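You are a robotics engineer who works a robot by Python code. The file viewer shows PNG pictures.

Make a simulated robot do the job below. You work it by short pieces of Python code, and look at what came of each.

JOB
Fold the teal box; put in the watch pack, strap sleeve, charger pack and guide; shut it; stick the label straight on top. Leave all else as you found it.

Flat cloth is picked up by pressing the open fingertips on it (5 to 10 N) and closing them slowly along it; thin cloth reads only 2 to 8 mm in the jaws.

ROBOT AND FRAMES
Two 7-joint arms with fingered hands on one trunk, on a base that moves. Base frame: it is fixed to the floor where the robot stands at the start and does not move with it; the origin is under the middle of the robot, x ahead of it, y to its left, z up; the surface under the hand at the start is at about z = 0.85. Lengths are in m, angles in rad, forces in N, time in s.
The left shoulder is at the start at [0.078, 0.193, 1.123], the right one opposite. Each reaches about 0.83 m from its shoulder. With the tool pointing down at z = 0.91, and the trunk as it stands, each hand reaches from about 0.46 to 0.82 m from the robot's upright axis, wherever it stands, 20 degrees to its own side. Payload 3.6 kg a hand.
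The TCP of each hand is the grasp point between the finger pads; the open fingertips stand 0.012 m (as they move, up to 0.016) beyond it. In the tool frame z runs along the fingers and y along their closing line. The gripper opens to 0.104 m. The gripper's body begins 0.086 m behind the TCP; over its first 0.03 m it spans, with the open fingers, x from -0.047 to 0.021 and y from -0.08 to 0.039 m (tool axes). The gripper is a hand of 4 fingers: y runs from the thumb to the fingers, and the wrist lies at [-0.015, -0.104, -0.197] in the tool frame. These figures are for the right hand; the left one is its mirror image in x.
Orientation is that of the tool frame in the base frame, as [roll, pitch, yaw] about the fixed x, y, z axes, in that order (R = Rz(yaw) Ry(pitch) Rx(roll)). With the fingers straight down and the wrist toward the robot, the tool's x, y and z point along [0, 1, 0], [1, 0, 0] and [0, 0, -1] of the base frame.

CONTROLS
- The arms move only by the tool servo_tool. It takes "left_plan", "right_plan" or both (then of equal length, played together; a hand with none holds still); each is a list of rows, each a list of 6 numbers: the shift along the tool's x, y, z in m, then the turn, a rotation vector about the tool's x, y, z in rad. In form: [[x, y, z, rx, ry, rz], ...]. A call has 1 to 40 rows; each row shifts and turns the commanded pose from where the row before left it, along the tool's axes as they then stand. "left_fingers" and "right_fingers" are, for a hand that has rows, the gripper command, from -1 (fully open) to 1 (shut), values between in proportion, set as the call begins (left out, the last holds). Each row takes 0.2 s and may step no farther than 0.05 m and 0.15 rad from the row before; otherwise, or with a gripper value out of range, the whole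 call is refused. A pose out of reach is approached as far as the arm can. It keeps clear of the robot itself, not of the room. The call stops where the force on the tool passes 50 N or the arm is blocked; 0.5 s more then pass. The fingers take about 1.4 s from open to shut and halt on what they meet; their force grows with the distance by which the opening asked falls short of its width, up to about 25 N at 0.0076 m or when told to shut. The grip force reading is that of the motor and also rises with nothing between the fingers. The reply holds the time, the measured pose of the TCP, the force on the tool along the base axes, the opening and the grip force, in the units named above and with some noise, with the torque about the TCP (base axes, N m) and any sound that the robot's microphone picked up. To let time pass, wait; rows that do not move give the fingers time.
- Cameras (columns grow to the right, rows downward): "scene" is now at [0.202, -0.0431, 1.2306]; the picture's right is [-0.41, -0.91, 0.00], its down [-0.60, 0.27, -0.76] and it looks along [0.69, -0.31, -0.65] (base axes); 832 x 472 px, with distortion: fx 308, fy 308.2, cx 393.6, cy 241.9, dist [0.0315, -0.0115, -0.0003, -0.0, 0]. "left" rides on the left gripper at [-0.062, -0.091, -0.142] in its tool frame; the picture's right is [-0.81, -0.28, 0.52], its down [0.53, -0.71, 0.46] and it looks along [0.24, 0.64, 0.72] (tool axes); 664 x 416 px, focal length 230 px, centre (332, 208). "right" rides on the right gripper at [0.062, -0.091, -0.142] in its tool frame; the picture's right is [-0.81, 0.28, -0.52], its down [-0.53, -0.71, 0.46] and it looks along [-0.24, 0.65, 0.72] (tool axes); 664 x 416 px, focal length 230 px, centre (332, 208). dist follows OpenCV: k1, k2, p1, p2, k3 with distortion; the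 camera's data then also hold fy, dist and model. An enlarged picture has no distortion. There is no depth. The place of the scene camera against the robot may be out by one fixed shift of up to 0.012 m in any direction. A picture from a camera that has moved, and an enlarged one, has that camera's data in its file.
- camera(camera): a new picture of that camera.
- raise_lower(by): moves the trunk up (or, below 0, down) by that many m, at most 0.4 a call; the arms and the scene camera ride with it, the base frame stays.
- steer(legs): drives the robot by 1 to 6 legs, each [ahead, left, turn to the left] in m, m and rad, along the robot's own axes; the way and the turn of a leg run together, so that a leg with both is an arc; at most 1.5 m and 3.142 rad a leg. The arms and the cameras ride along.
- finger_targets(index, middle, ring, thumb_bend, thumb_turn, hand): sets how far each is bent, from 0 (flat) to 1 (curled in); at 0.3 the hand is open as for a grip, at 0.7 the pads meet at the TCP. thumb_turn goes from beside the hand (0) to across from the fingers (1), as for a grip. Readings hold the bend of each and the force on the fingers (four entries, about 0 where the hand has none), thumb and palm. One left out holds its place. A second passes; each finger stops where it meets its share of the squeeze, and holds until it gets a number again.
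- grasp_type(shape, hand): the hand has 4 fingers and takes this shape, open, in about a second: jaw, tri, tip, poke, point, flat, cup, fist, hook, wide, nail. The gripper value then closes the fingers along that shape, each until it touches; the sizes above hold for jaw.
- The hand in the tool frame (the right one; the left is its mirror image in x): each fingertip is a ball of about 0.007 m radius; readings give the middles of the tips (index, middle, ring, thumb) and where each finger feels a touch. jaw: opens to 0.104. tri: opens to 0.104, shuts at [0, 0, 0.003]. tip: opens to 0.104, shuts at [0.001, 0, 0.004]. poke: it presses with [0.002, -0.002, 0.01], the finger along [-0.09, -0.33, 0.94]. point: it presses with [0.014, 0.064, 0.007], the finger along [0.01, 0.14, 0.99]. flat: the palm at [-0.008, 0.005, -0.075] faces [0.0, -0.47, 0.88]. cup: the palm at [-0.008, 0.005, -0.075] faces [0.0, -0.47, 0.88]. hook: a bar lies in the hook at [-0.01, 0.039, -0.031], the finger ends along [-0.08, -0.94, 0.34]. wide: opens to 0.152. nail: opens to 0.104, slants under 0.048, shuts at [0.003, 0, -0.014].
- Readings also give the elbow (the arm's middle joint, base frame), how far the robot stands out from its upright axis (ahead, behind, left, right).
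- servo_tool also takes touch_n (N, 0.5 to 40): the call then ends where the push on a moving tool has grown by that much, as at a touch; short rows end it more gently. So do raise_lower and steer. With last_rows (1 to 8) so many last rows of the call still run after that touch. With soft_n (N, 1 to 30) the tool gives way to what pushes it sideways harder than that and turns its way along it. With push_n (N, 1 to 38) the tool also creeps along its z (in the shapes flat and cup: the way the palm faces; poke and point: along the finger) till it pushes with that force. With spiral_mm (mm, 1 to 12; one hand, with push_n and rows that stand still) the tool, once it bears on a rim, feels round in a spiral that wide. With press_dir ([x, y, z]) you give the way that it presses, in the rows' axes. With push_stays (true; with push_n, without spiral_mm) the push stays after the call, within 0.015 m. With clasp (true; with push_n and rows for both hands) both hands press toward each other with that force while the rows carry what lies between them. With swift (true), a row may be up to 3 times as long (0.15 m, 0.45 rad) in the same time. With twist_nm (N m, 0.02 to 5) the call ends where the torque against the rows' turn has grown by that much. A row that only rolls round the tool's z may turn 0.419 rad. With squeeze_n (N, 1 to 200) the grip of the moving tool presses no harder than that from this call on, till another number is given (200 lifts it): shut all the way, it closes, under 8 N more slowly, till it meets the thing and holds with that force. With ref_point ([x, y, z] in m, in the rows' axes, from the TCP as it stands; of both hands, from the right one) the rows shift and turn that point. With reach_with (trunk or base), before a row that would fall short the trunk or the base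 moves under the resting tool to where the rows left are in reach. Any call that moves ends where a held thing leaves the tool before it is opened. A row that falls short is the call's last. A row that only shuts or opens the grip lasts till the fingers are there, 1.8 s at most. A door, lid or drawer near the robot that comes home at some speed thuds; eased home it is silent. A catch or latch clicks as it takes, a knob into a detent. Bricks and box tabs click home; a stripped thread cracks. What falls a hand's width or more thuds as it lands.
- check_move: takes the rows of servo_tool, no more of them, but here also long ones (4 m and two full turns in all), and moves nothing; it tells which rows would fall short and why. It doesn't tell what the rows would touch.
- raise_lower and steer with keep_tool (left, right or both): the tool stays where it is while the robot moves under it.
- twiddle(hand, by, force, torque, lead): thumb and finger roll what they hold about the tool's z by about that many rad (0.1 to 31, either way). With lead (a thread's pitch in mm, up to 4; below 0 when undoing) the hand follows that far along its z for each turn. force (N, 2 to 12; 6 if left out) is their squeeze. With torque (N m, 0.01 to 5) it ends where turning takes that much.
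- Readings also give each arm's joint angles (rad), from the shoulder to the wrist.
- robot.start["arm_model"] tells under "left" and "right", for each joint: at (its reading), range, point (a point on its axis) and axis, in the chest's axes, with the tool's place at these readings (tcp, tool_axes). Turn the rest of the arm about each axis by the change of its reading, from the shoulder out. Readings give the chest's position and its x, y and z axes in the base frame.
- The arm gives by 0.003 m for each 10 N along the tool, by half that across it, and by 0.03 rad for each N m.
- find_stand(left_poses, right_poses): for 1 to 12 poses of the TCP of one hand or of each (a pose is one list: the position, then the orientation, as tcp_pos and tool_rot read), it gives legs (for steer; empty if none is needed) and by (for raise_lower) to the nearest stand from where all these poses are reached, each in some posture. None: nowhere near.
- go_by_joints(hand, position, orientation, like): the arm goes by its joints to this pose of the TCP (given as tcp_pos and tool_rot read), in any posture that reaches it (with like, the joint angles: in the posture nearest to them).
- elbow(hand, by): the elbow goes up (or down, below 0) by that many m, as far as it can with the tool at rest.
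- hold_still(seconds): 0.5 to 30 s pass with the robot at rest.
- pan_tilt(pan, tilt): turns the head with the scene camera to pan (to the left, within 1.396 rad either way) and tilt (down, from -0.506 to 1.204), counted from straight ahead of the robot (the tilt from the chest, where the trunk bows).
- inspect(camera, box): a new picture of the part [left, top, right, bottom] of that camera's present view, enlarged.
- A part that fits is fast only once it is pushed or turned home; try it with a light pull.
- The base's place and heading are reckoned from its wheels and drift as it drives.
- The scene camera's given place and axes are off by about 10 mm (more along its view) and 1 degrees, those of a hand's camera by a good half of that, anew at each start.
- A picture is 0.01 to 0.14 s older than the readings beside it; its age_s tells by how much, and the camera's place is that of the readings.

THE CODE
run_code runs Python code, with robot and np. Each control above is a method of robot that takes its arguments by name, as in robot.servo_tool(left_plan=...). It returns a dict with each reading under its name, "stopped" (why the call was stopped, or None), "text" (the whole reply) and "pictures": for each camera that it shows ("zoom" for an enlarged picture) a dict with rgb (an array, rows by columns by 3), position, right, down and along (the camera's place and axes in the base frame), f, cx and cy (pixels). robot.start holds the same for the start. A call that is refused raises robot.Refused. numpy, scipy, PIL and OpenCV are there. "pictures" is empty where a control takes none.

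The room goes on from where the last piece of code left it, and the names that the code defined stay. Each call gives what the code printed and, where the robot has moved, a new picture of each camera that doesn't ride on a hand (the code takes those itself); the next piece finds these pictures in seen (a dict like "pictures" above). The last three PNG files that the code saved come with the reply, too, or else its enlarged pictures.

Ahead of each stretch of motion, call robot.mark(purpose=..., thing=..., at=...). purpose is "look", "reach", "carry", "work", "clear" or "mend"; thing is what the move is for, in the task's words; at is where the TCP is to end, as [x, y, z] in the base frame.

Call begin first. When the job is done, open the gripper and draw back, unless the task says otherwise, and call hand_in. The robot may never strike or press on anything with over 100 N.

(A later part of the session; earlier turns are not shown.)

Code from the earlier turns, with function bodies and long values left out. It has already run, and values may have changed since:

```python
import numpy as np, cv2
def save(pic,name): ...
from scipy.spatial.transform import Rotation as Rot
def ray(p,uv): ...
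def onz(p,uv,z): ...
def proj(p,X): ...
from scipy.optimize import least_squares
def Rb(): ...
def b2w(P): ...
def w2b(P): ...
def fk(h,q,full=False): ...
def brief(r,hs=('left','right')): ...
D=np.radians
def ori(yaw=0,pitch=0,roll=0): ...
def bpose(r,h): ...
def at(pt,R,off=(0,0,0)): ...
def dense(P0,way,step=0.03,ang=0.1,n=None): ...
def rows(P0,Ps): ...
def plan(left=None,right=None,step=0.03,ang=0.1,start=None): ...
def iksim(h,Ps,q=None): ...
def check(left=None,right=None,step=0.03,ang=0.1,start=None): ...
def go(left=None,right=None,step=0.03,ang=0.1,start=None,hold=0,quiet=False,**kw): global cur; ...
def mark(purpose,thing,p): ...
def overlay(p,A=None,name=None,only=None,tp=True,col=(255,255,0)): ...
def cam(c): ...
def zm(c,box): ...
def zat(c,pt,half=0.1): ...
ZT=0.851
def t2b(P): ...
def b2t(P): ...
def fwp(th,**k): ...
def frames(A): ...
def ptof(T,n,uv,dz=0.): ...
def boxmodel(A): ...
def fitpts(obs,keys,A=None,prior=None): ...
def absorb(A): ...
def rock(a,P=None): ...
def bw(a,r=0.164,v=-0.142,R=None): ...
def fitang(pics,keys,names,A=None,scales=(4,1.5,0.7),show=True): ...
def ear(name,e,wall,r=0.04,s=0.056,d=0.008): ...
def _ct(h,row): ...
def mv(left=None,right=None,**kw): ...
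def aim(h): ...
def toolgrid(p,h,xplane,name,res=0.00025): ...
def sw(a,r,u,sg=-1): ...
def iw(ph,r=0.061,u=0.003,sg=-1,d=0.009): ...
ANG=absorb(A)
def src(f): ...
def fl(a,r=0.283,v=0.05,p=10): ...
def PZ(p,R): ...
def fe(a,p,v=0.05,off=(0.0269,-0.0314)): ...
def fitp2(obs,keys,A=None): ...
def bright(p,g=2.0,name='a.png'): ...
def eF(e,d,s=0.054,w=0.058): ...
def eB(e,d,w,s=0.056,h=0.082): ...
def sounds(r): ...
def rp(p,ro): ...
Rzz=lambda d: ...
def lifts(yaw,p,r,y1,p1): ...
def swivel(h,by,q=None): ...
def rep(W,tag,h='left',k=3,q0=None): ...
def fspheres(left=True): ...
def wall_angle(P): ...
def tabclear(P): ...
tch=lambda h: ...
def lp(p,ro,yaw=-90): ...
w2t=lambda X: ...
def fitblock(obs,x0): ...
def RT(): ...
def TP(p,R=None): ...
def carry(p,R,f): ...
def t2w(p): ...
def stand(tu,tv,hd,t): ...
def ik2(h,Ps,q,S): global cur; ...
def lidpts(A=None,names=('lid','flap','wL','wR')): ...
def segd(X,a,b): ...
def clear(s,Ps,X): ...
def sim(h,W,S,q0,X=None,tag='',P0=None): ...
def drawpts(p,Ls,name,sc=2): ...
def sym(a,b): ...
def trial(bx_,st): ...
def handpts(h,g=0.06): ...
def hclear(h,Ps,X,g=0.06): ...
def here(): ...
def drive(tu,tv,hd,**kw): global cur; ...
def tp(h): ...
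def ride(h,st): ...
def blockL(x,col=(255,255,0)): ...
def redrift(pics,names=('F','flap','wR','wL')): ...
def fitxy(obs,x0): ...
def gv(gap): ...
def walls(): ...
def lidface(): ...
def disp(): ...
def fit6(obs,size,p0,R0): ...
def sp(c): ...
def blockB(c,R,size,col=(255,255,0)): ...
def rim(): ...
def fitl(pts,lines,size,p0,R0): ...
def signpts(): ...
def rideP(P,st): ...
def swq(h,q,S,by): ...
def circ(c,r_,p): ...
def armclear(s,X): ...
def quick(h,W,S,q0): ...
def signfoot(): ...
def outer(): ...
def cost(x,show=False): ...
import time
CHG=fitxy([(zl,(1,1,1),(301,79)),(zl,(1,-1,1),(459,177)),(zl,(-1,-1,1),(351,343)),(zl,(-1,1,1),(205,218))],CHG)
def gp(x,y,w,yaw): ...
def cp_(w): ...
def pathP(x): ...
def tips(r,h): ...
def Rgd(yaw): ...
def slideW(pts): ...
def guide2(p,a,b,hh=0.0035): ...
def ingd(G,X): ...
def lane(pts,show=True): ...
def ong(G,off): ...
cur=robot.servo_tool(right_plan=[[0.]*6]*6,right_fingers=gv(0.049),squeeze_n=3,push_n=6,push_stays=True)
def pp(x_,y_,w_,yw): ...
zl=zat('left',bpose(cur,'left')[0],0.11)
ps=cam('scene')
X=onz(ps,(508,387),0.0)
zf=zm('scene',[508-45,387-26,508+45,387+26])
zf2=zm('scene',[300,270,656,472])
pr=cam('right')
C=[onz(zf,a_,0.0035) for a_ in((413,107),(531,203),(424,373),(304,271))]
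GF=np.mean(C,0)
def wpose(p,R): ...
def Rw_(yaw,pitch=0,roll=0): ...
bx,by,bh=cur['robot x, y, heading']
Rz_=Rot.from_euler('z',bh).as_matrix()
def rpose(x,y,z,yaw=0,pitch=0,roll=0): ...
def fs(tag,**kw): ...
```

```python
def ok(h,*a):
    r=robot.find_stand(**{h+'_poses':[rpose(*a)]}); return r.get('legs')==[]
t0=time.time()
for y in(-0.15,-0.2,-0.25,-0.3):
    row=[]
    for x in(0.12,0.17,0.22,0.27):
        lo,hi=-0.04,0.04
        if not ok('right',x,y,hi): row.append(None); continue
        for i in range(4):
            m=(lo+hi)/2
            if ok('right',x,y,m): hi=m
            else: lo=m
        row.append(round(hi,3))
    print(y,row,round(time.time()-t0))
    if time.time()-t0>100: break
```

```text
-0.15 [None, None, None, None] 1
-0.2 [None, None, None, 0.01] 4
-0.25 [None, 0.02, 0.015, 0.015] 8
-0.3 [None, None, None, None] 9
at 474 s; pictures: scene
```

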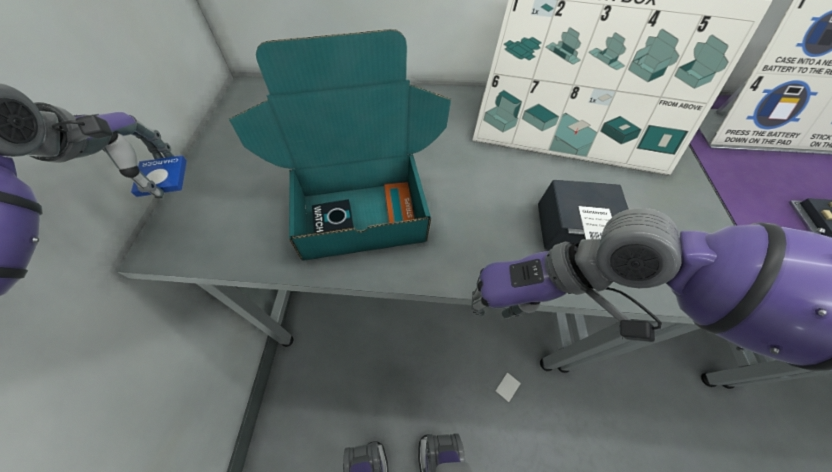

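```python
def RP(x,y,z,yaw=0,pitch=0,roll=0):
    bx,by,bh=cur['robot x, y, heading']; Rz=Rot.from_euler('z',bh).as_matrix()
    return w2b(np.array([bx,by,0])+Rz@[x,y,z]),Rb().T@Rz@ori(yaw,pitch,roll)
def inrob(X):
    bx,by,bh=cur['robot x, y, heading']; return (np.array(X)-[bx,by,0])@Rot.from_euler('z',bh).as_matrix()
z=zat('scene',(0.03,0,0.12),0.3); pl=cam('left'); redrift([z,pl]); overlay(z,ANG,'o.png')
zb=zat('scene',(0,0.03,0.02),0.1); save(zb,'b.png')
print('R now',np.round(inrob(cur['right_tcp_pos']),3),'L now',np.round(inrob(cur['left_tcp_pos']),3),'arm length',np.linalg.norm(np.diff(fk('right',[1,0.3,0,0.035,0,0,0],True)[2][[1,5]],axis=0)))
pc,Rcg=fit6([(zl,(1,-1,1),(386,95)),(zl,(-1,-1,1),(463,272)),(zl,(-1,-1,0),(474,284)),(zl,(1,-1,0),(398,110))],CHG[3:],bpose(cur,'left')[0]-[0,0,0.005],bpose(cur,'left')[1]@ori(0,1.3,-5).T)
p,R=bpose(cur,'left'); print('charger in tool',np.round(R.T@(pc-p),4))
WR=[RP(0.22,-0.24,0.87,50,0,0),RP(0.2,-0.30,0.78,15,0,-8),RP(0.2,-0.30,0.62,0,0,-15)]
s=sim('right',WR,cur,cur['right_joint angles'],tag='hang',P0=aim('right')); print(np.round([b2t(a[1][5]) for a in s][::3],3)); print(np.round([a[0] for a in s][::4],2))
```

```text
{'du': 2.5, 'dv': -1.3, 'yaw': 0.3} inliers 113 of 351
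R now [ 0.261 -0.164  0.867] L now [0.527 0.363 0.978] arm length 0.6008992535543091
centre [0.0577 0.3209 0.1196] xyz deg [-0.5  0.1  2.3] res [ 0.  -0.2 -0.   0.2  0.  -0.2 -0.   0.2]
charger in tool [ 0.0038 -0.0009  0.0069]
hang err 0.0001 elbow tv [-0.682 -0.562] minw 0.184 wrist tv max -0.421 q4 [1.49 2.32] q6 [-0.78 -0.28] clear [0.56  0.354 0.313] 
   qend [-0.18  0.63 -0.6   1.49 -0.76 -0.63  1.35] elbow [-0.483 -0.562  0.184]
[[-0.199 -0.421  0.216]
 [-0.24  -0.462  0.216]
 [-0.279 -0.489  0.204]
 [-0.311 -0.49   0.166]
 [-0.336 -0.485  0.126]
 [-0.343 -0.46   0.046]
 [-0.346 -0.434 -0.037]]
[[ 0.27  1.2  -0.69  2.22  1.2  -0.78 -0.6 ]
 [-0.13  1.5  -0.54  2.31  0.76 -0.36  0.06]
 [-0.34  1.48 -0.56  2.27 -0.25 -0.45  1.15]
 [-0.43  1.24 -0.52  2.15 -0.47 -0.66  1.34]
 [-0.26  0.82 -0.6   1.75 -0.61 -0.66  1.28]]
at 474 s; pictures: scene, o.png, b.png
```

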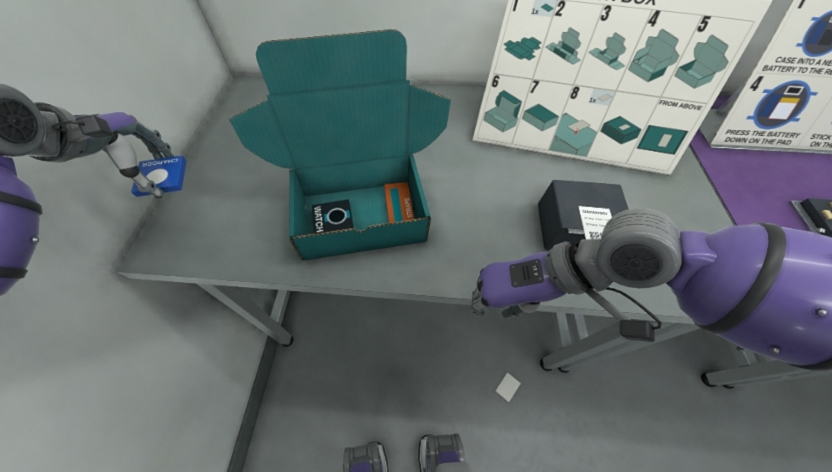

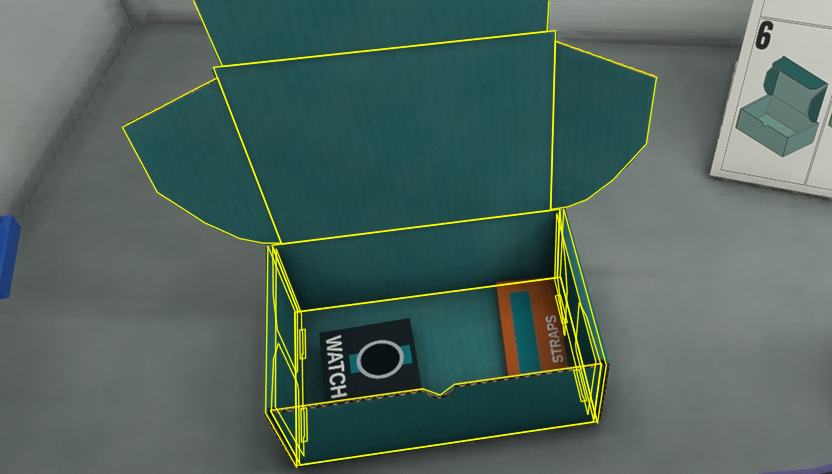

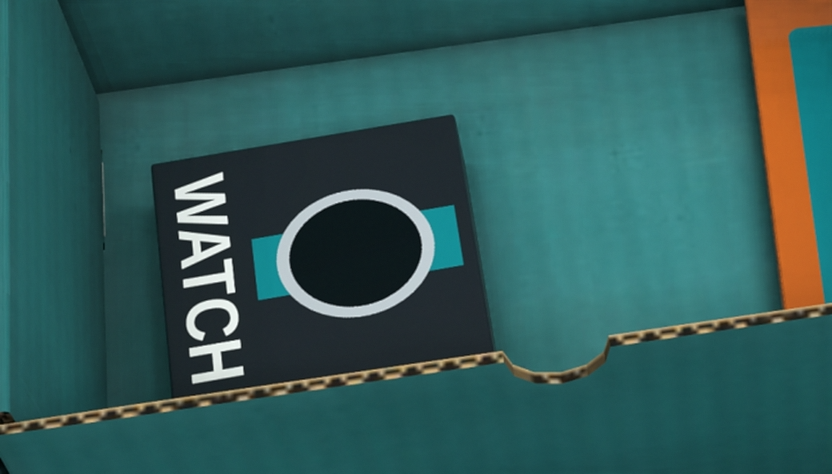

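```python
wa,wb=[w2b(onz(zb,a_,ZT+0.0225)) for a_ in((151,165),(455,115))]; print(np.round([wa,wb],4))
offC=R.T@(pc-p); Rcb=ori(0,1.3,-5); cw=np.array([(wa[0]+wb[0])/2-0.0366,(wa[1]+wb[1])/2-0.002,0]); print(np.round(cw,4))
def chp(du,dv,w_): return at(cw+[du,dv,w_],Rcb,offC)
WL=[PZ((-0.01,0.235,0.127),ori(2,1.3,-5)),PZ((-0.022,0.13,0.127),Rcb),chp(-0.008,0.004,0.108),chp(0,0,0.06),chp(0,0,0.036)]
WR=[RP(0.2,-0.24,0.875,52,0,0),RP(0.155,-0.31,0.80,18,0,-8),RP(0.17,-0.32,0.62,0,0,-15)]
XB=np.concatenate([lidpts(),walls(),lidface()]); XT=np.array([t2b((u_,v_,w_)) for u_ in(-0.176,-0.15) for v_ in np.linspace(-0.9,0.1,101) for w_ in(0,-0.015,-0.03)])
print(np.round(hclear('left',dense(aim('left'),WL),XB,0.04),3)); print(np.round(hclear('right',dense(aim('right'),WR),XT,0.02),3))
check(left=WL,right=WR)
```

```text
[[0.0319 0.0925 0.0225]
 [0.0348 0.0177 0.0225]]
[-0.0032  0.0531  0.    ]
[0.11  0.089 0.071 0.057 0.037 0.028 0.031 0.036 0.031 0.026 0.023 0.019 0.014 0.007]
[0.007 0.012 0.019 0.027 0.035 0.035 0.035 0.035 0.035 0.035 0.037 0.042 0.039 0.045 0.054 0.062 0.07  0.084 0.102]
left 19 rows; sim q [ 0.59  0.36 -0.6   1.86  0.12 -1.37  0.75] err 0.0003 elbow end [-0.325  0.263  0.161] v range [0.263 0.382] min w 0.161 wrist [-0.112  0.082  0.236]
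right 19 rows; sim q [ 0.05  0.86 -1.13  1.5  -0.78 -0.83  1.8 ] err 0.0002 elbow end [-0.519 -0.426  0.212] v range [-0.521 -0.426] min w 0.212 wrist [-0.439 -0.302 -0.037]
every row is in reach
left
at 474 s; pictures: scene
```

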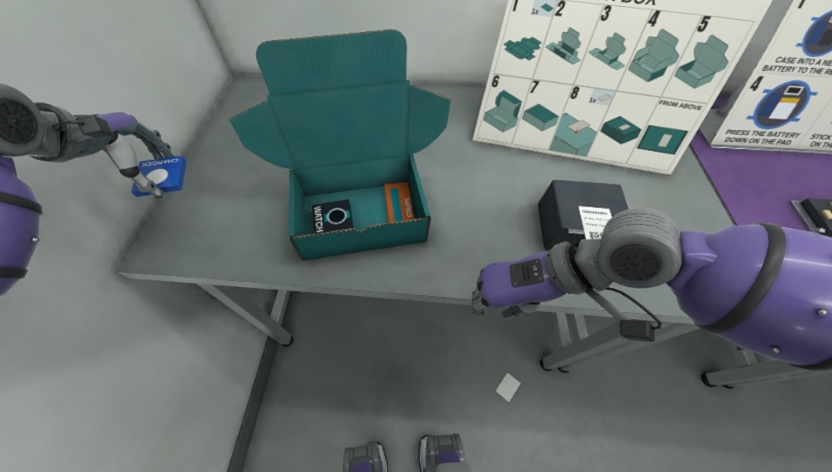

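```python
mark('carry','charger pack',chp(0,0,0.0283)[0]); r=mv(left=WL,right=WR)
if not r['stopped']:
    r=mv(left=[chp(0,0,0.025)],step=0.002,touch_n=2)
zb=zat('left',bpose(cur,'left')[0],0.12); save(zb,'l.png')
```

```text
left tcp(b) [-0.002   0.0502  0.0417] F(b) [ 0.3 -0.5 -0.9] gap 0.0638 ff [5.4, 5.4, 0.0, 0.1, 10.8, 0.0] elbow(b) [-0.323  0.261  0.158] q [0.586, 0.342, -0.59, 1.852, 0.11, -1.372, 0.745]
right tcp(b) [-0.3383 -0.3437 -0.2302] F(b) [-0.  -0.6  0.3] gap 0.0236 ff [0.1, 0.0, 0.0, 0.1, 0.0, 0.1] elbow(b) [-0.52  -0.424  0.212] q [0.04, 0.866, -1.127, 1.499, -0.782, -0.829, 1.799]
STOPPED: stopped in row 6 (left hand): the force on the tool changed by as much as was asked; the commanded pose now lies on the row's line, as far along as the tool got
left tcp(b) [-0.0026  0.0491  0.035 ] F(b) [-0.8  0.6 -0.1] gap 0.0638 ff [5.3, 5.6, 0.0, 0.1, 10.9, 0.1] elbow(b) [-0.332  0.262  0.16 ] q [0.572, 0.347, -0.59, 1.84, 0.108, -1.335, 0.744]
at 480 s; pictures: scene, l.png
```

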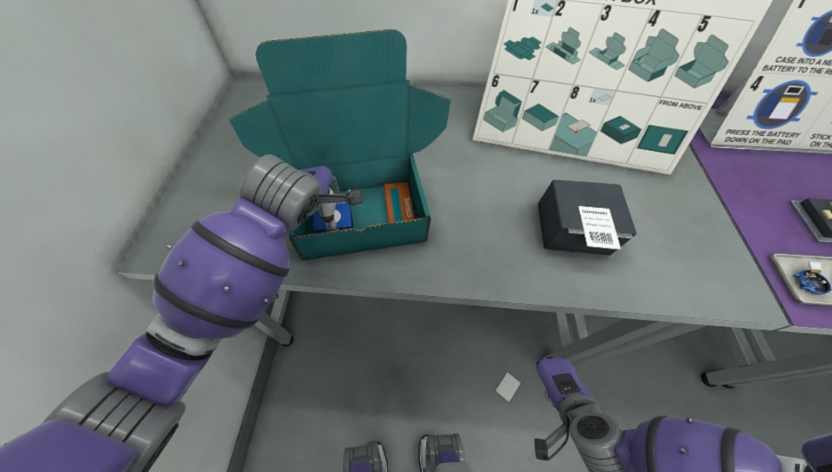

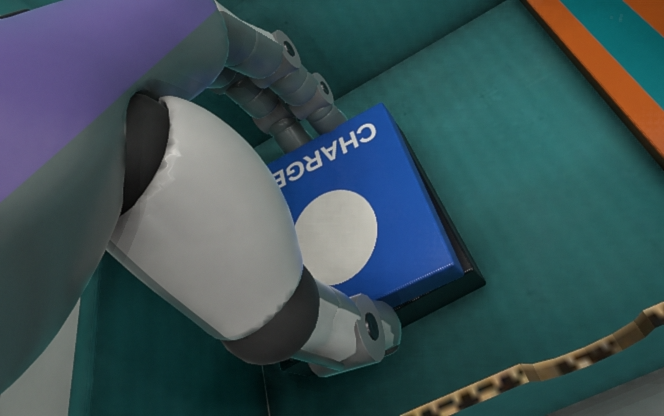

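```python
aL=aim('left')
WL=[aL,aL,aL,(aL[0]+[0,0,0.03],aL[1]),(aL[0]+[-0.008,0,0.08],aL[1]),RP(0.41,0.27,0.985,0,0,0)]
sim('left',WL,cur,cur['left_joint angles'],tag='L',P0=aL)
mark('clear','charger pack',WL[-1][0]); r=mv(left=WL,left_fingers=gv(0.086)); print(tp('left'))
zb=zat('scene',(0,0.0,0.02),0.16); save(zb,'b.png')
```

```text
L err 0.0 elbow tv [0.113 0.23 ] minw 0.158 wrist tv max 0.144 q4 [1.84 2.25] q6 [-1.6  -1.34] clear [0.39  0.186 0.09 ] 
   qend [ 0.34  0.81 -0.11  2.25  0.59 -1.48  0.54] elbow [-0.497  0.23   0.22 ]
left tcp(b) [-0.0631  0.2289  0.1352] F(b) [-0.2  0.3  0.5] gap 0.0851 ff [0.0, 0.1, 0.0, 0.1, 0.0, 0.1] elbow(b) [-0.386  0.395  0.218] q [0.354, 0.798, -0.12, 2.246, 0.583, -1.492, 0.539]
(array([-0.138 ,  0.1465,  0.1352]), np.float64(11.1), 'elbow', array([-0.492,  0.229,  0.218]))
at 484 s; pictures: scene, b.png
```

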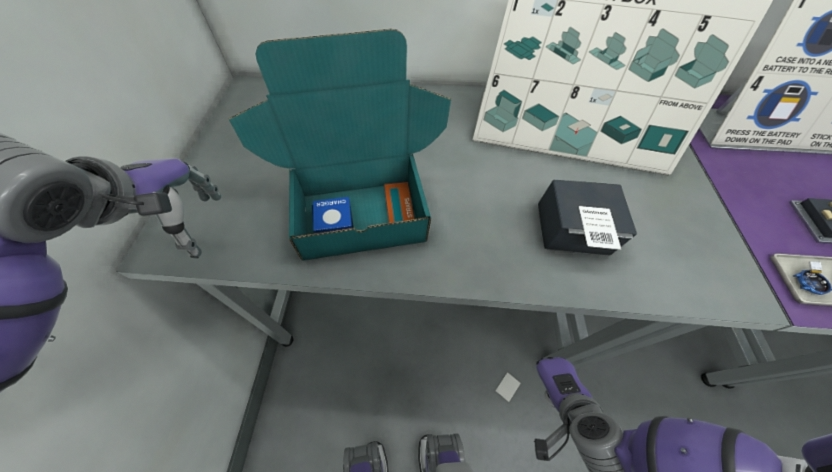

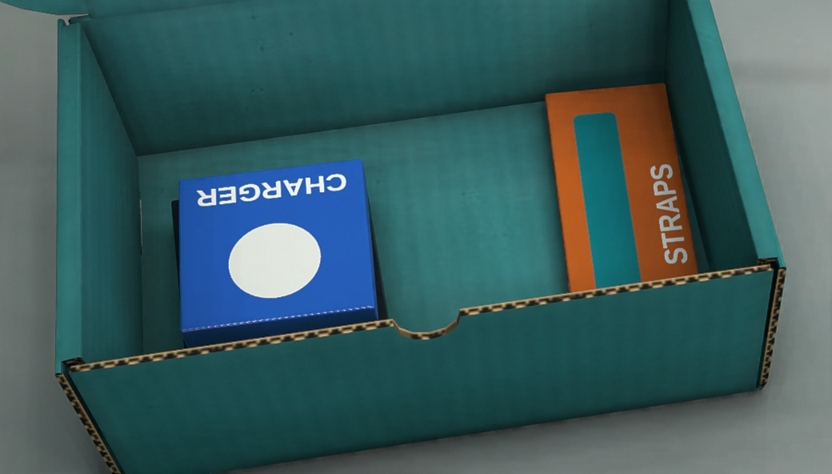

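```python
GFb=w2b(GF); mark('mend','guide',GFb+[0,0,0.01]); r=drive(-0.69,-0.66,55)
print(cur['stands out'],np.round(w2t(cur['right_elbow']),3))
if not r['stopped']:
    cur=robot.raise_lower(by=-0.25); print(cur['stopped'],cur['stands out'],np.round(inrob(cur['chest position']),3),round(np.degrees(np.arcsin(-cur['chest axes'][0][2])),1),'elbow',np.round(w2t(cur['right_elbow']),3),'R',np.round(inrob(cur['right_tcp_pos']),3),'L',np.round(inrob(cur['left_tcp_pos']),3),cur['trunk travel left (down, up)'],cur['right_joint angles'])
save(cam('right'),'r.png'); save(cam('left'),'l.png')
```

```text
[]
stand [-0.683 -0.657 55.074] stopped None None
[0.491, 0.26, 0.492, 0.487] [-0.346 -0.895  0.212]
None [0.491, 0.291, 0.512, 0.408] [0.08  0.003 1.039] 36.5 elbow [-0.451 -0.912 -0.041] R [ 0.174 -0.32   0.371] L [0.417 0.268 0.737] [-0.256, 0.28] [-0.133, 0.51, -0.288, 1.538, -1.1, -0.443, 1.477]
at 491 s; pictures: scene, r.png, l.png
```

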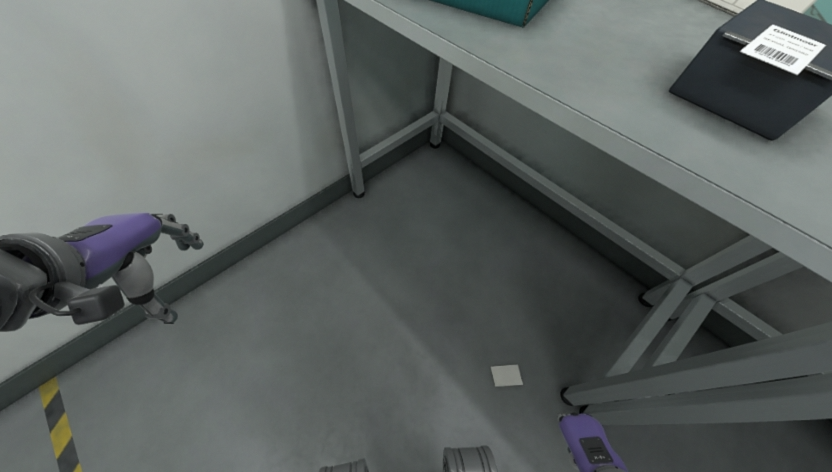

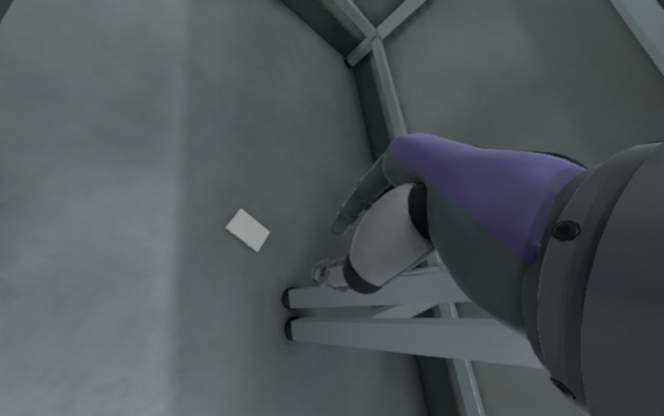

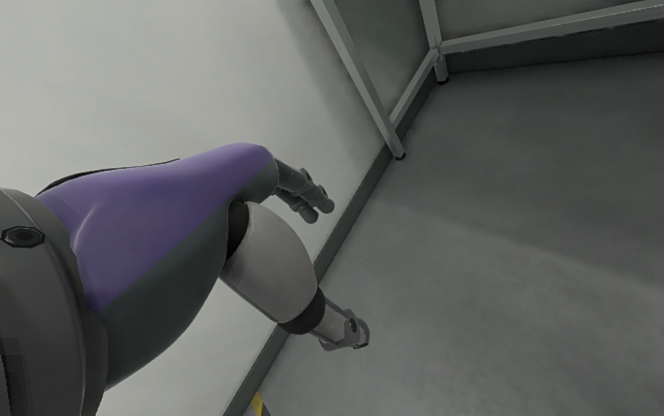

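```python
cur=robot.raise_lower(by=-0.256); print(cur['stopped'],cur['stands out'],np.round(inrob(cur['chest position']),3),round(np.degrees(np.arcsin(-cur['chest axes'][0][2])),1),'elbow',np.round(inrob(cur['right_elbow']),3),'R',np.round(inrob(cur['right_tcp_pos']),3),'L',np.round(inrob(cur['left_tcp_pos']),3),cur['trunk travel left (down, up)'],cur['right_joint angles'])
s=iksim('right',[bpose(cur,'right')]); print('joints',np.round([inrob(b2w(x)) for x in s[0][1]],3))
ps=cam('scene'); print('head cam',np.round(inrob(ps['position']),3),np.round(w2t(ps['position']),3))
save(cam('right'),'r.png'); save(cam('left'),'l.png')
```

```text
None [0.505, 0.29, 0.515, 0.353] [0.15  0.002 0.789] 47.6 elbow [-0.062 -0.203  0.557] R [ 0.175 -0.319  0.115] L [0.426 0.269 0.44 ] [0.0, 0.536] [-0.056, 0.009, 0.29, 1.484, -0.976, 0.099, 0.817]
joints [[ 0.164 -0.122  0.774]
 [ 0.164 -0.19   0.774]
 [ 0.092 -0.191  0.715]
 [-0.059 -0.201  0.555]
 [-0.034 -0.227  0.465]
 [ 0.072 -0.283  0.31 ]
 [ 0.105 -0.294  0.267]]
head cam [0.296 0.009 0.836] [-0.521 -0.411 -0.015]
at 494 s; pictures: scene, r.png, l.png
```

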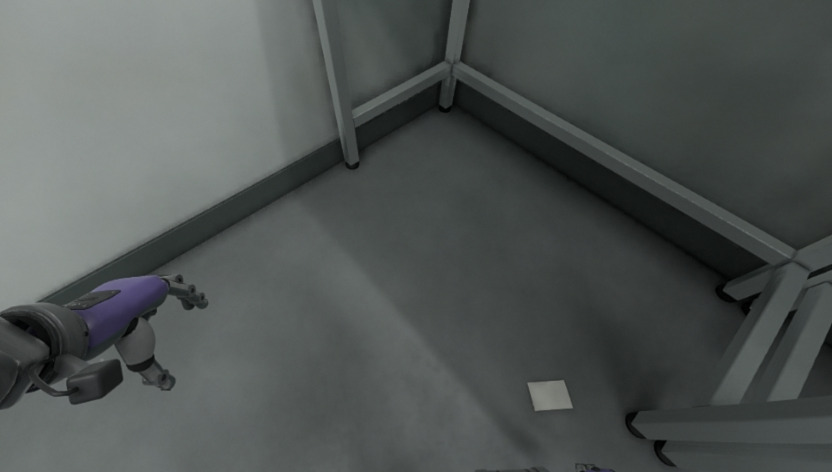

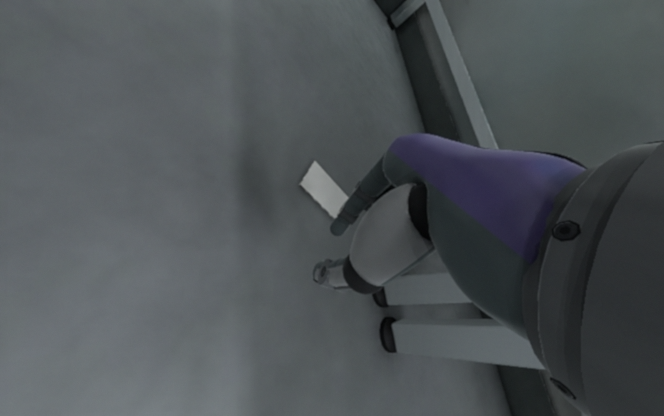

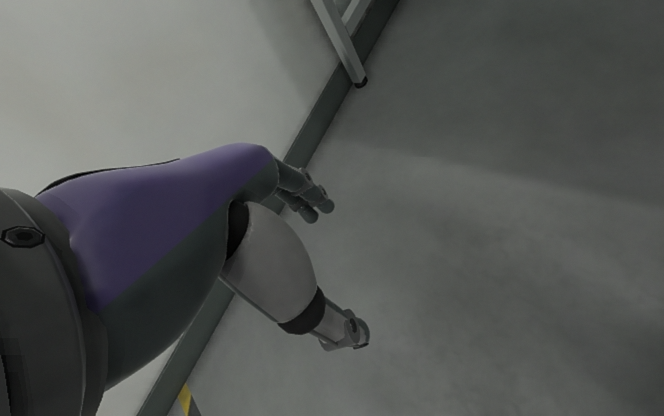

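```python
def chk(W,h='right'):
    P0,Ps=plan(**{h:W},step=0.05,ang=0.15); return robot.check_move(**{h+'_plan':rows(P0[h],Ps[h])})['text'].split('\nleft')[0].split('\nright')[0]
def fromwrist(wx,wy,z_,yaw,pitch,roll):
    R=ori(yaw,pitch,roll); o=R@np.array([-0.015,-0.104,-0.197]); return (wx-o[0],wy-o[1],z_,yaw,pitch,roll)
for ro in(0,-25,25):
  for wx,wy in((0.16,-0.22),(0.16,-0.26),(0.2,-0.22),(0.22,-0.25),(0.12,-0.26)):
    a_=fromwrist(wx,wy,0.008,0,0,ro); t_=chk([RP(a_[0],a_[1],0.08,*a_[3:]),RP(*a_)]); print(ro,wx,wy,np.round(a_[:2],3),t_[:170].replace('\n',' | '))
print('guide',np.round(inrob(GF),3),np.round(inrob(onz(ps,(550,395),0.0035)),3))
```

```text
0 0.16 -0.22 [ 0.264 -0.205] right hand would fall short: row 3 (row 3: the arm would meet the robot's body; short by 0.016 m and 0.035 rad; another posture of the arm reaches the last pose; with rea
0 0.16 -0.26 [ 0.264 -0.245] every row is in reach
0 0.2 -0.22 [ 0.304 -0.205] every row is in reach
0 0.22 -0.25 [ 0.324 -0.235] every row is in reach
0 0.12 -0.26 [ 0.224 -0.245] every row is in reach
-25 0.16 -0.22 [ 0.264 -0.29 ] every row is in reach
-25 0.16 -0.26 [ 0.264 -0.33 ] every row is in reach
-25 0.2 -0.22 [ 0.304 -0.29 ] every row is in reach
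-25 0.22 -0.25 [ 0.324 -0.32 ] every row is in reach
-25 0.12 -0.26 [ 0.224 -0.33 ] every row is in reach
25 0.16 -0.22 [ 0.264 -0.123] right hand would fall short: row 4, 5 (row 4: the arm would meet the robot's body; short by 0.034 m and 0.105 rad; no clear posture reaches the last pose from here; it do
25 0.16 -0.26 [ 0.264 -0.163] every row is in reach
25 0.2 -0.22 [ 0.304 -0.123] every row is in reach
25 0.22 -0.25 [ 0.324 -0.153] every row is in reach
25 0.12 -0.26 [ 0.224 -0.163] right hand would fall short: row 5, 6, 7 (row 5: the arm would meet the robot's body; short by 0.031 m and 0.14 rad; no clear posture reaches the last pose from here; wit
guide [ 0.335 -0.358  0.004] [ 0.327 -0.361  0.003]
at 494 s; pictures: scene
```

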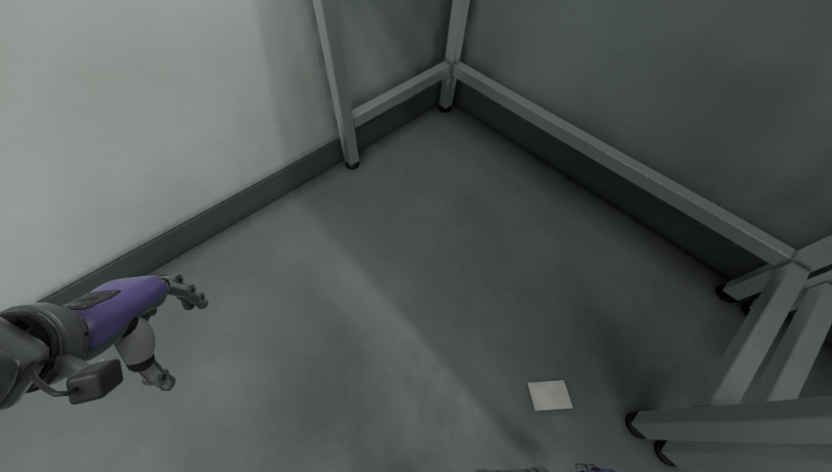

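```python
cur=robot.steer(legs=[[0.04,-0.04,0]]); print(cur['stopped'],here())
ps=cam('scene'); X=onz(ps,(550,395),0.0035)
zf=zat('scene',w2b(GF),0.1); bright(zf,0.8,'f.png')
```

```text
None [-0.628 -0.647 55.188]
at 496 s; pictures: scene, f.png
```

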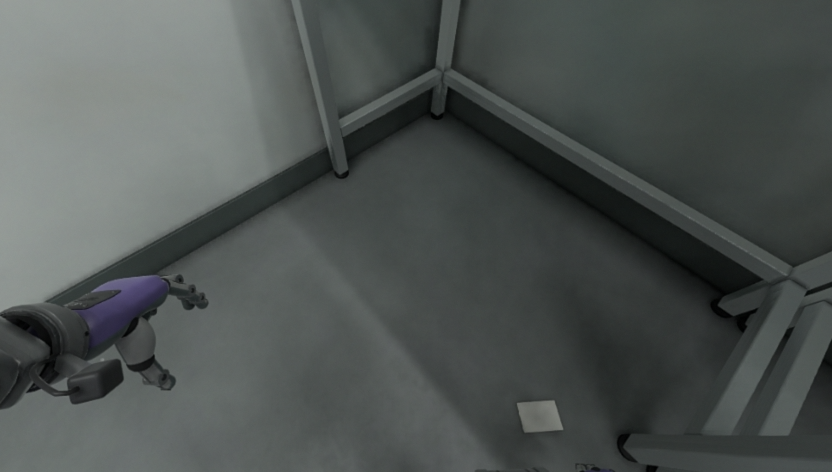

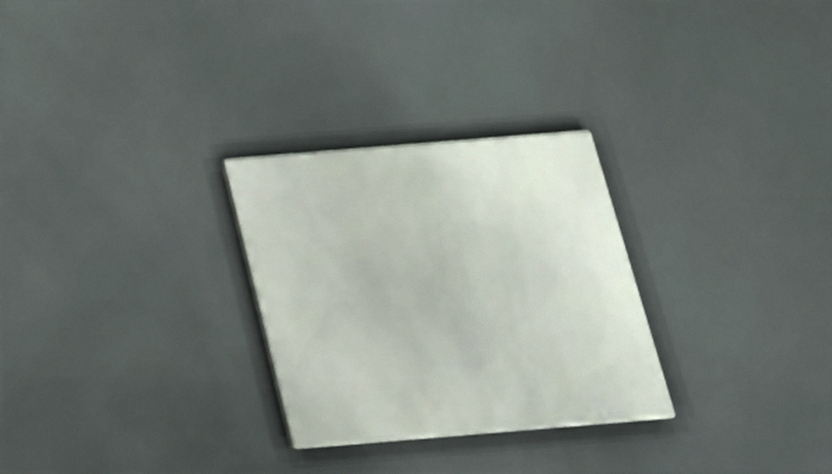

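```python
def floorG(p,cs):
    "guide on the floor (robot frame) from its corners far-left, far-right, near-right, near-left"
    C=np.array([inrob(onz(p,a_,0.0035)) for a_ in cs]); d=(C[0]+C[1]-C[2]-C[3]); print([round(np.linalg.norm(C[i]-C[i-1]),4) for i in range(4)])
    return np.array([*C.mean(0)[:2],np.degrees(np.arctan2(d[1],d[0]))])
FG=floorG(zf,((224,158),(591,129),(675,417),(293,448))); print(np.round(FG,4))
RO=-28; PI_=0
def fp(z_,dx=0,dy=0,ro=None,pi=None):
    "pose with the point between the tips at height z_ over the guide"
    p,R=RP(FG[0]+dx,FG[1]+dy,z_,FG[2],PI_ if pi is None else pi,RO if ro is None else ro); return at(p,R,(0,0,0.002))
W=[fp(0.085,-0.04),fp(0.04)]; print(chk(W+[fp(0.005)]))
s=sim('right',W+[fp(0.008)],cur,cur['right_joint angles'],tag='down',P0=aim('right')); print(np.round([a[0] for a in s],2)); print(np.round(inrob(b2w(s[-1][1][5])),3))
```

```text
[np.float64(0.0598), np.float64(0.0898), np.float64(0.0598), np.float64(0.0897)]
[ 0.2851 -0.3224 -2.5835]
right hand would fall short: row 2 (row 2: the arm would meet the robot's body; short by 0.02 m and 0.052 rad; another posture of the arm reaches the last pose; with reach_with the robot looks for a place from which the rows are in reach)
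down err 0.0002 elbow tv [-0.783 -0.611] minw -0.387 wrist tv max -0.631 q4 [0.67 1.45] q6 [0.07 0.47] clear [0.676 0.821 0.94 ] 
   qend [ 0.75 -0.22  1.18  0.67 -1.03  0.47 -0.19] elbow [-0.421 -0.611 -0.387]
[[ 0.03 -0.07  0.34  1.45 -1.03  0.07  0.73]
 [ 0.15 -0.19  0.46  1.4  -1.11  0.09  0.61]
 [ 0.31 -0.32  0.67  1.32 -1.16  0.17  0.41]
 [ 0.4  -0.33  0.75  1.23 -1.15  0.21  0.32]
 [ 0.5  -0.33  0.84  1.13 -1.14  0.26  0.22]
 [ 0.59 -0.31  0.94  1.   -1.11  0.31  0.11]
 [ 0.67 -0.28  1.06  0.86 -1.07  0.39 -0.03]
 [ 0.75 -0.22  1.18  0.67 -1.03  0.47 -0.19]]
[ 0.185 -0.238  0.191]
at 496 s; pictures: scene
```

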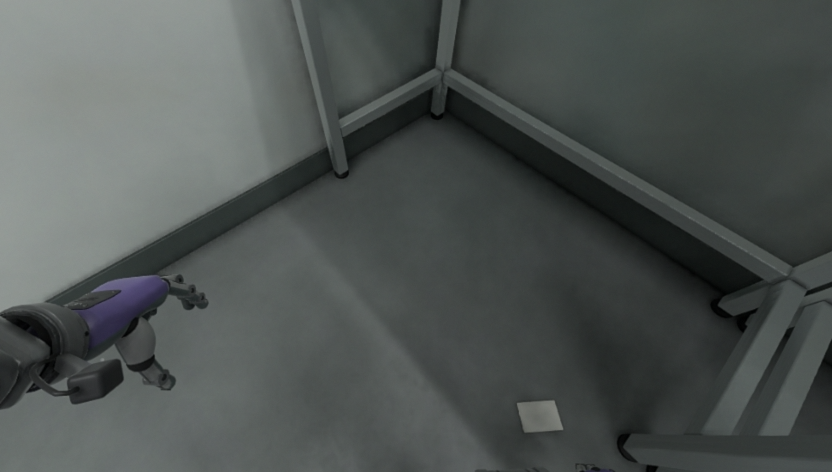

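```python
for W in([fp(0.085,-0.05,-0.03,-18),fp(0.04)],[fp(0.07,-0.04,-0.04,-22),fp(0.04)],[fp(0.06,-0.05,-0.02,-15),fp(0.04)],[fp(0.05,-0.02,-0.02,-18),fp(0.035)]):
    print(chk(W+[fp(0.005)])[:200])
```

```text
every row is in reach
every row is in reach
every row is in reach
every row is in reach
at 496 s; pictures: scene
```

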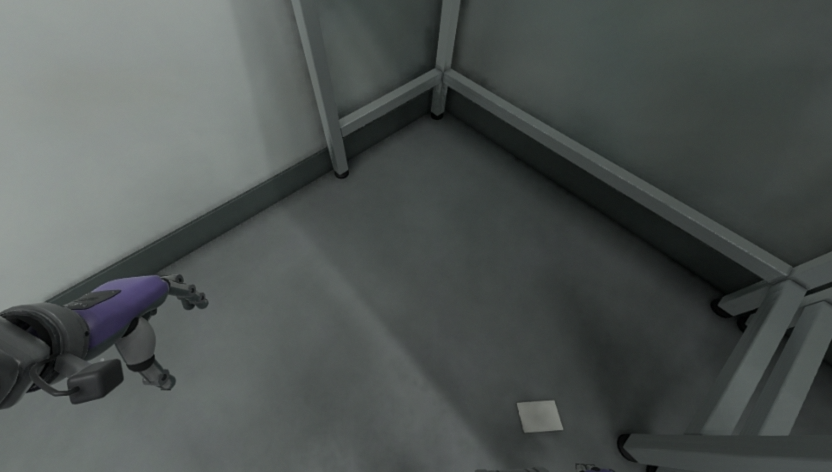

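```python
cur=robot.grasp_type(shape='nail',hand='right')
W=[fp(0.06,-0.05,-0.02,-15),fp(0.032)]; mark('mend','guide',fp(0.01)[0]); r=go(right=W,right_fingers=-0.36,hold=2)
def st():
    T=np.array(cur['right_fingertips']); print('tips',T[[0,3]].tolist(),'bend',cur['right_bend'],'gap',cur['right_finger_gap'],'\n rob',np.round(inrob(tips(cur,'right')[[0,3]]),4).tolist(),'touch',tch('right'))
st()
def floorL(G,col=(255,255,0)):
    bx,by,bh=cur['robot x, y, heading']; Rz=Rot.from_euler('z',bh).as_matrix(); Rg_=Rot.from_euler('z',D(G[2])).as_matrix()
    return [([np.array([bx,by,0])+Rz@(np.array([G[0],G[1],0.0035])+Rg_@[a*0.0296,b*0.0446,0]) for a,b in((1,1),(1,-1),(-1,-1),(-1,1),(1,1))],col)]
zg=zat('right',fp(0.015)[0],0.08); drawpts(zg,floorL(FG),'g.png',1); zf=zat('scene',fp(0.015)[0],0.08); drawpts(zf,floorL(FG),'f.png',1)
```

```text
right tcp(b) [-0.3069 -0.4783 -0.8195] F(b) [-0.8  0.  -0.7] gap 0.0711 ff [0.0, 0.0, 0.1, 0.0, 0.0, 0.0] elbow(b) [-0.536 -0.545 -0.374] q [0.424, 0.093, -0.002, 0.916, 1.201, 0.398, -1.361]
tips [[0.0011, 0.0427, 0.0031], [0.0001, -0.0436, 0.0023]] bend [0.43, 0.93, 0.95, 0.44, 1.0] gap 0.0711 
 rob [[0.3256, -0.3253, 0.0283], [0.2393, -0.3223, 0.0294]] touch None
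at 501 s; pictures: scene, g.png, f.png
```

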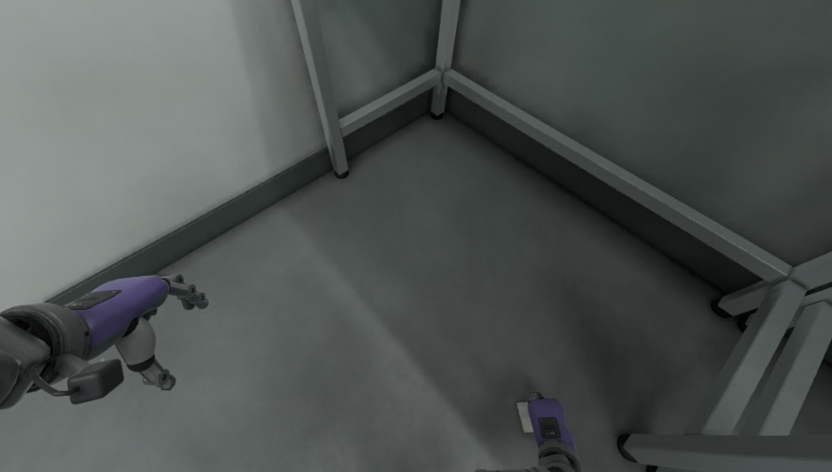

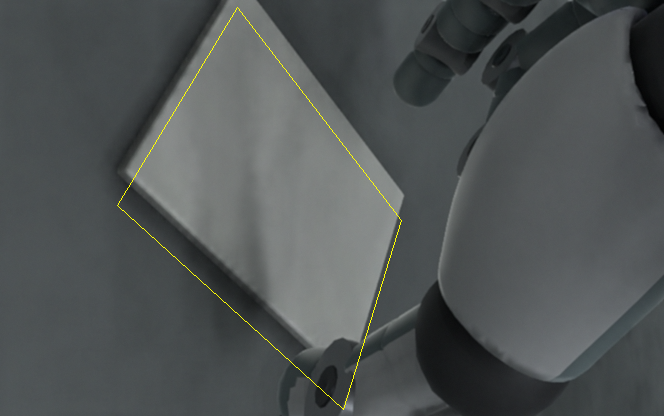

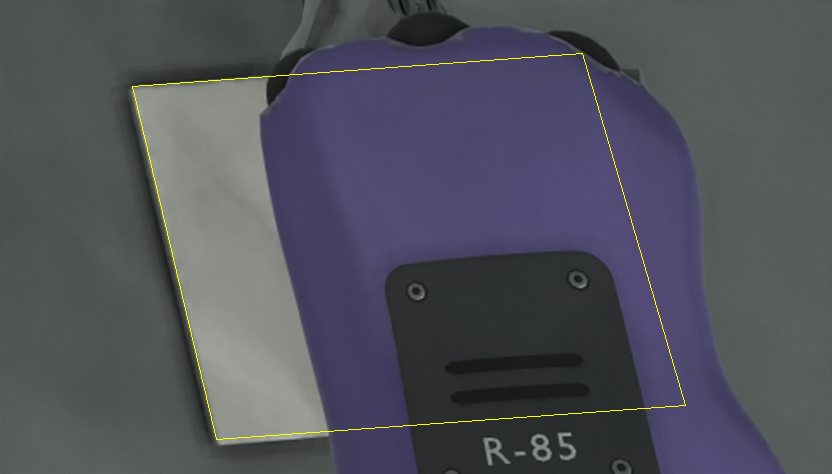

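```python
zg=zat('right',fp(0.005,0.005,0.01)[0],0.11); bright(zg,0.8,'g.png')
```

```text
at 501 s; pictures: g.png
```

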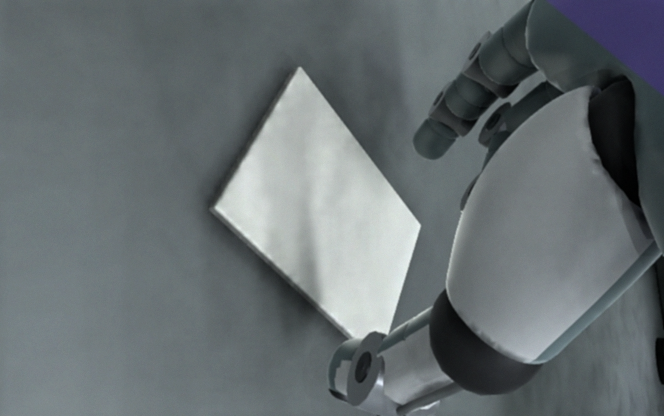

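```python
def fitfloor(p,pts,lines=(),x0=None):
    bx,by,bh=cur['robot x, y, heading']; Rz=Rot.from_euler('z',bh).as_matrix()
    def pt(x,c): return np.array([bx,by,0])+Rz@(np.array([x[0],x[1],0.0035+x[3]])+Rot.from_euler('z',D(x[2])).as_matrix()@[c[0]*0.0295,c[1]*0.0445,0])
    def res(x):
        o=[(proj(p,pt(x,c))[0]-px)*((pt(x,c)-p['position'])@p['along'])/p['f']*1000 for c,px in pts]
        for c1_,c2_,px in lines:
            O,d=ray(p,px); a,b=pt(x,c1_),pt(x,c2_); n=np.cross(d,b-a); o.append([(a-O)@n/np.linalg.norm(n)*1000])
        return np.r_[np.concatenate(o),x[3]*100]
    s=least_squares(res,np.r_[FG[:3],0],x_scale=[.001,.001,1,.001]); print(np.round(s.x,4),np.round(s.fun,1)); return s.x
F1=fitfloor(zg,[((1,1),(300,66)),((1,-1),(421,225)),((-1,1),(215,207))],[((-1,1),(-1,-1),(357,337)),((1,-1),(-1,-1),(389,330))])
```

```text
[ 0.2922 -0.3196 -1.9229  0.0006] [ 0.1  0.  -0.  -0.3  0.1 -0.   0.3 -0.   0.1]
at 501 s; pictures: none, as the robot has not moved
```

```python
FG=F1[:3]; r=mv(right=[fp(0.02)],step=0.005,hold=3,right_fingers=-0.06); st()
zg=zat('right',fp(0.008)[0],0.07); drawpts(zg,floorL(FG),'g.png',1)
```

```text
right tcp(b) [-0.3027 -0.468  -0.8286] F(b) [0.  0.2 0.1] gap 0.0563 ff [0.0, 0.0, 0.1, 0.1, 0.0, 0.0] elbow(b) [-0.522 -0.53  -0.38 ] q [0.485, 0.098, -0.044, 0.82, 1.171, 0.433, -1.299]
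tips [[0.0, 0.0332, -0.0069], [0.0003, -0.0344, -0.0081]] bend [0.55, 0.94, 0.96, 0.38, 1.0] gap 0.0563 
 rob [[0.3261, -0.3162, 0.0285], [0.2586, -0.3126, 0.0294]] touch None
at 502 s; pictures: scene, g.png
```

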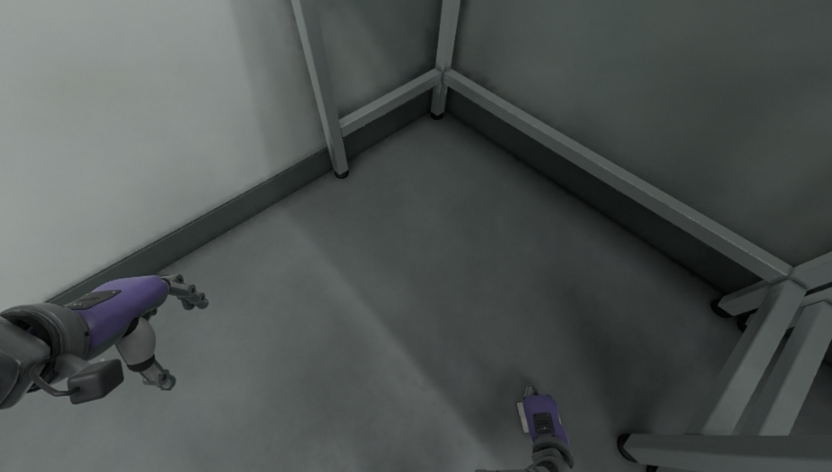

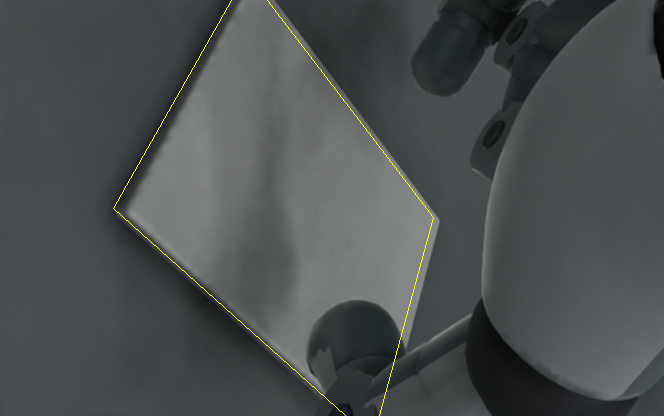

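```python
FG=np.array([0.2925,-0.3215,-1.9])
def fq(z_,tz,dx=0):
    p,R=RP(FG[0]+dx,FG[1],z_,FG[2],PI_,RO); return at(p,R,(0,0,tz))
PI_=0.8
r=mv(right=[fq(0.0135,-0.004)],step=0.003,hold=1,right_fingers=-0.145); st()
if not r['stopped']:
    T=np.array(cur['right_fingertips']); tz=T[[0,3],2].mean()
    r=mv(right=[fq(0.0115,tz)],hold=4,push_n=7); st()
zg=zat('right',fp(0.008)[0],0.07); bright(zg,0.8,'g.png')
```

```text
right tcp(b) [-0.2983 -0.472  -0.8417] F(b) [-0.  -0.4  0.5] gap 0.0599 ff [0.0, 0.1, 0.1, 0.1, 0.0, 0.1] elbow(b) [-0.499 -0.523 -0.384] q [0.56, 0.143, -0.157, 0.661, 1.103, 0.494, -1.11]
tips [[-0.0007, 0.0368, -0.0054], [0.0001, -0.038, -0.0059]] bend [0.51, 0.93, 0.95, 0.38, 1.0] gap 0.0599 
 rob [[0.3302, -0.323, 0.0148], [0.2555, -0.3203, 0.014]] touch None
right tcp(b) [-0.2989 -0.473  -0.8454] F(b) [-0.2  0.1  2.6] gap 0.0592 ff [0.0, 0.0, 0.0, 0.1, 2.5, 0.0] elbow(b) [-0.492 -0.516 -0.383] q [0.604, 0.143, -0.19, 0.574, 1.079, 0.527, -1.054]
tips [[-0.0007, 0.0368, -0.0054], [0.0001, -0.038, -0.0059]] bend [0.51, 0.93, 0.95, 0.38, 1.0] gap 0.0592 
 rob [[0.3292, -0.3232, 0.011], [0.2544, -0.3205, 0.0104]] touch [None, None, None, [0.0043, -0.0376, 0.0017]]
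at 505 s; pictures: scene, g.png
```

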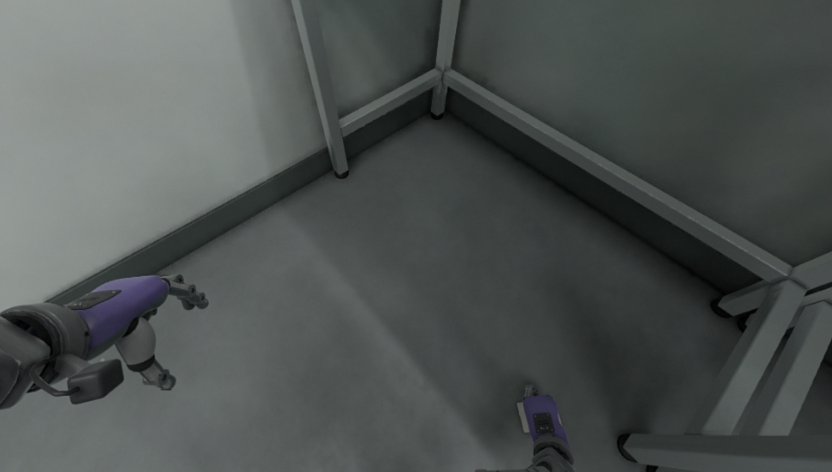

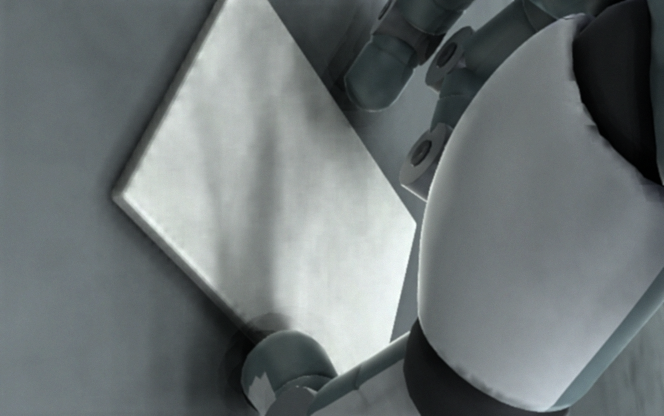

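```python
PI_=-0.3; r=mv(right=[fq(0.0085,-0.0057,0.0005)],hold=5,push_n=10); st()
```

```text
right tcp(b) [-0.2985 -0.4728 -0.8461] F(b) [-2.  -0.6 13.6] gap 0.0593 ff [5.1, 0.0, 0.0, 0.1, 7.5, 0.0] elbow(b) [-0.49  -0.512 -0.386] q [0.609, 0.134, -0.168, 0.574, 1.091, 0.515, -1.086]
tips [[0.0, 0.0376, -0.006], [-0.0006, -0.0377, -0.0057]] bend [0.51, 0.93, 0.95, 0.38, 1.0] gap 0.0593 
 rob [[0.3305, -0.3229, 0.01], [0.2552, -0.321, 0.0104]] touch [[0.0029, 0.0365, 0.0024], None, None, [0.0044, -0.0374, 0.0013]]
at 506 s; pictures: scene
```

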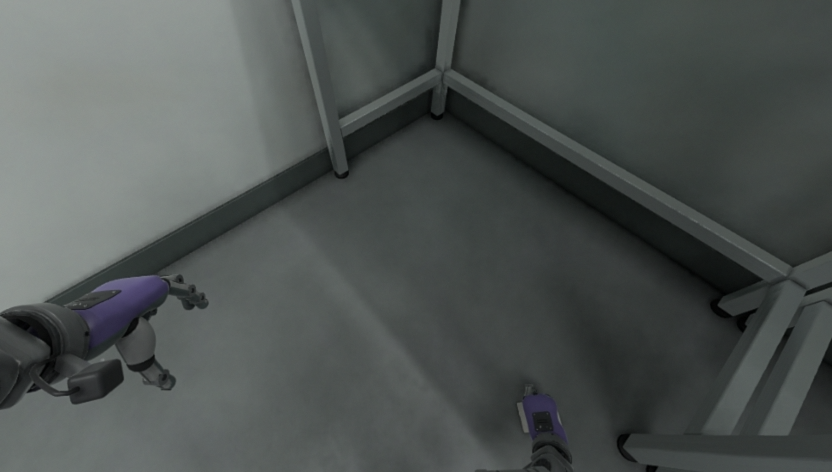

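```python
cur=robot.servo_tool(right_plan=[[0,0,0.0007,0,0,0]]*3+[[0.]*6]*5,right_fingers=gv(0.0535),squeeze_n=25,push_n=12); brief(cur,['right']); st()
zg=zat('right',fp(0.008)[0],0.07); bright(zg,0.8,'g.png')
```

```text
right tcp(b) [-0.2952 -0.474  -0.8511] F(b) [ 0.3 -0.6  9.8] gap 0.054 ff [6.9, 0.1, 0.0, 0.0, 6.5, 0.0] elbow(b) [-0.482 -0.505 -0.385] q [0.651, 0.138, -0.209, 0.49, 1.063, 0.548, -1.007]
tips [[0.0, 0.0326, -0.0103], [-0.0015, -0.0335, -0.0105]] bend [0.56, 0.99, 1.0, 0.38, 1.0] gap 0.054 
 rob [[0.3272, -0.3239, 0.009], [0.2611, -0.3226, 0.0098]] touch [[0.0009, 0.0288, -0.003], None, None, [0.0013, -0.0306, -0.0047]]
at 509 s; pictures: scene, g.png
```

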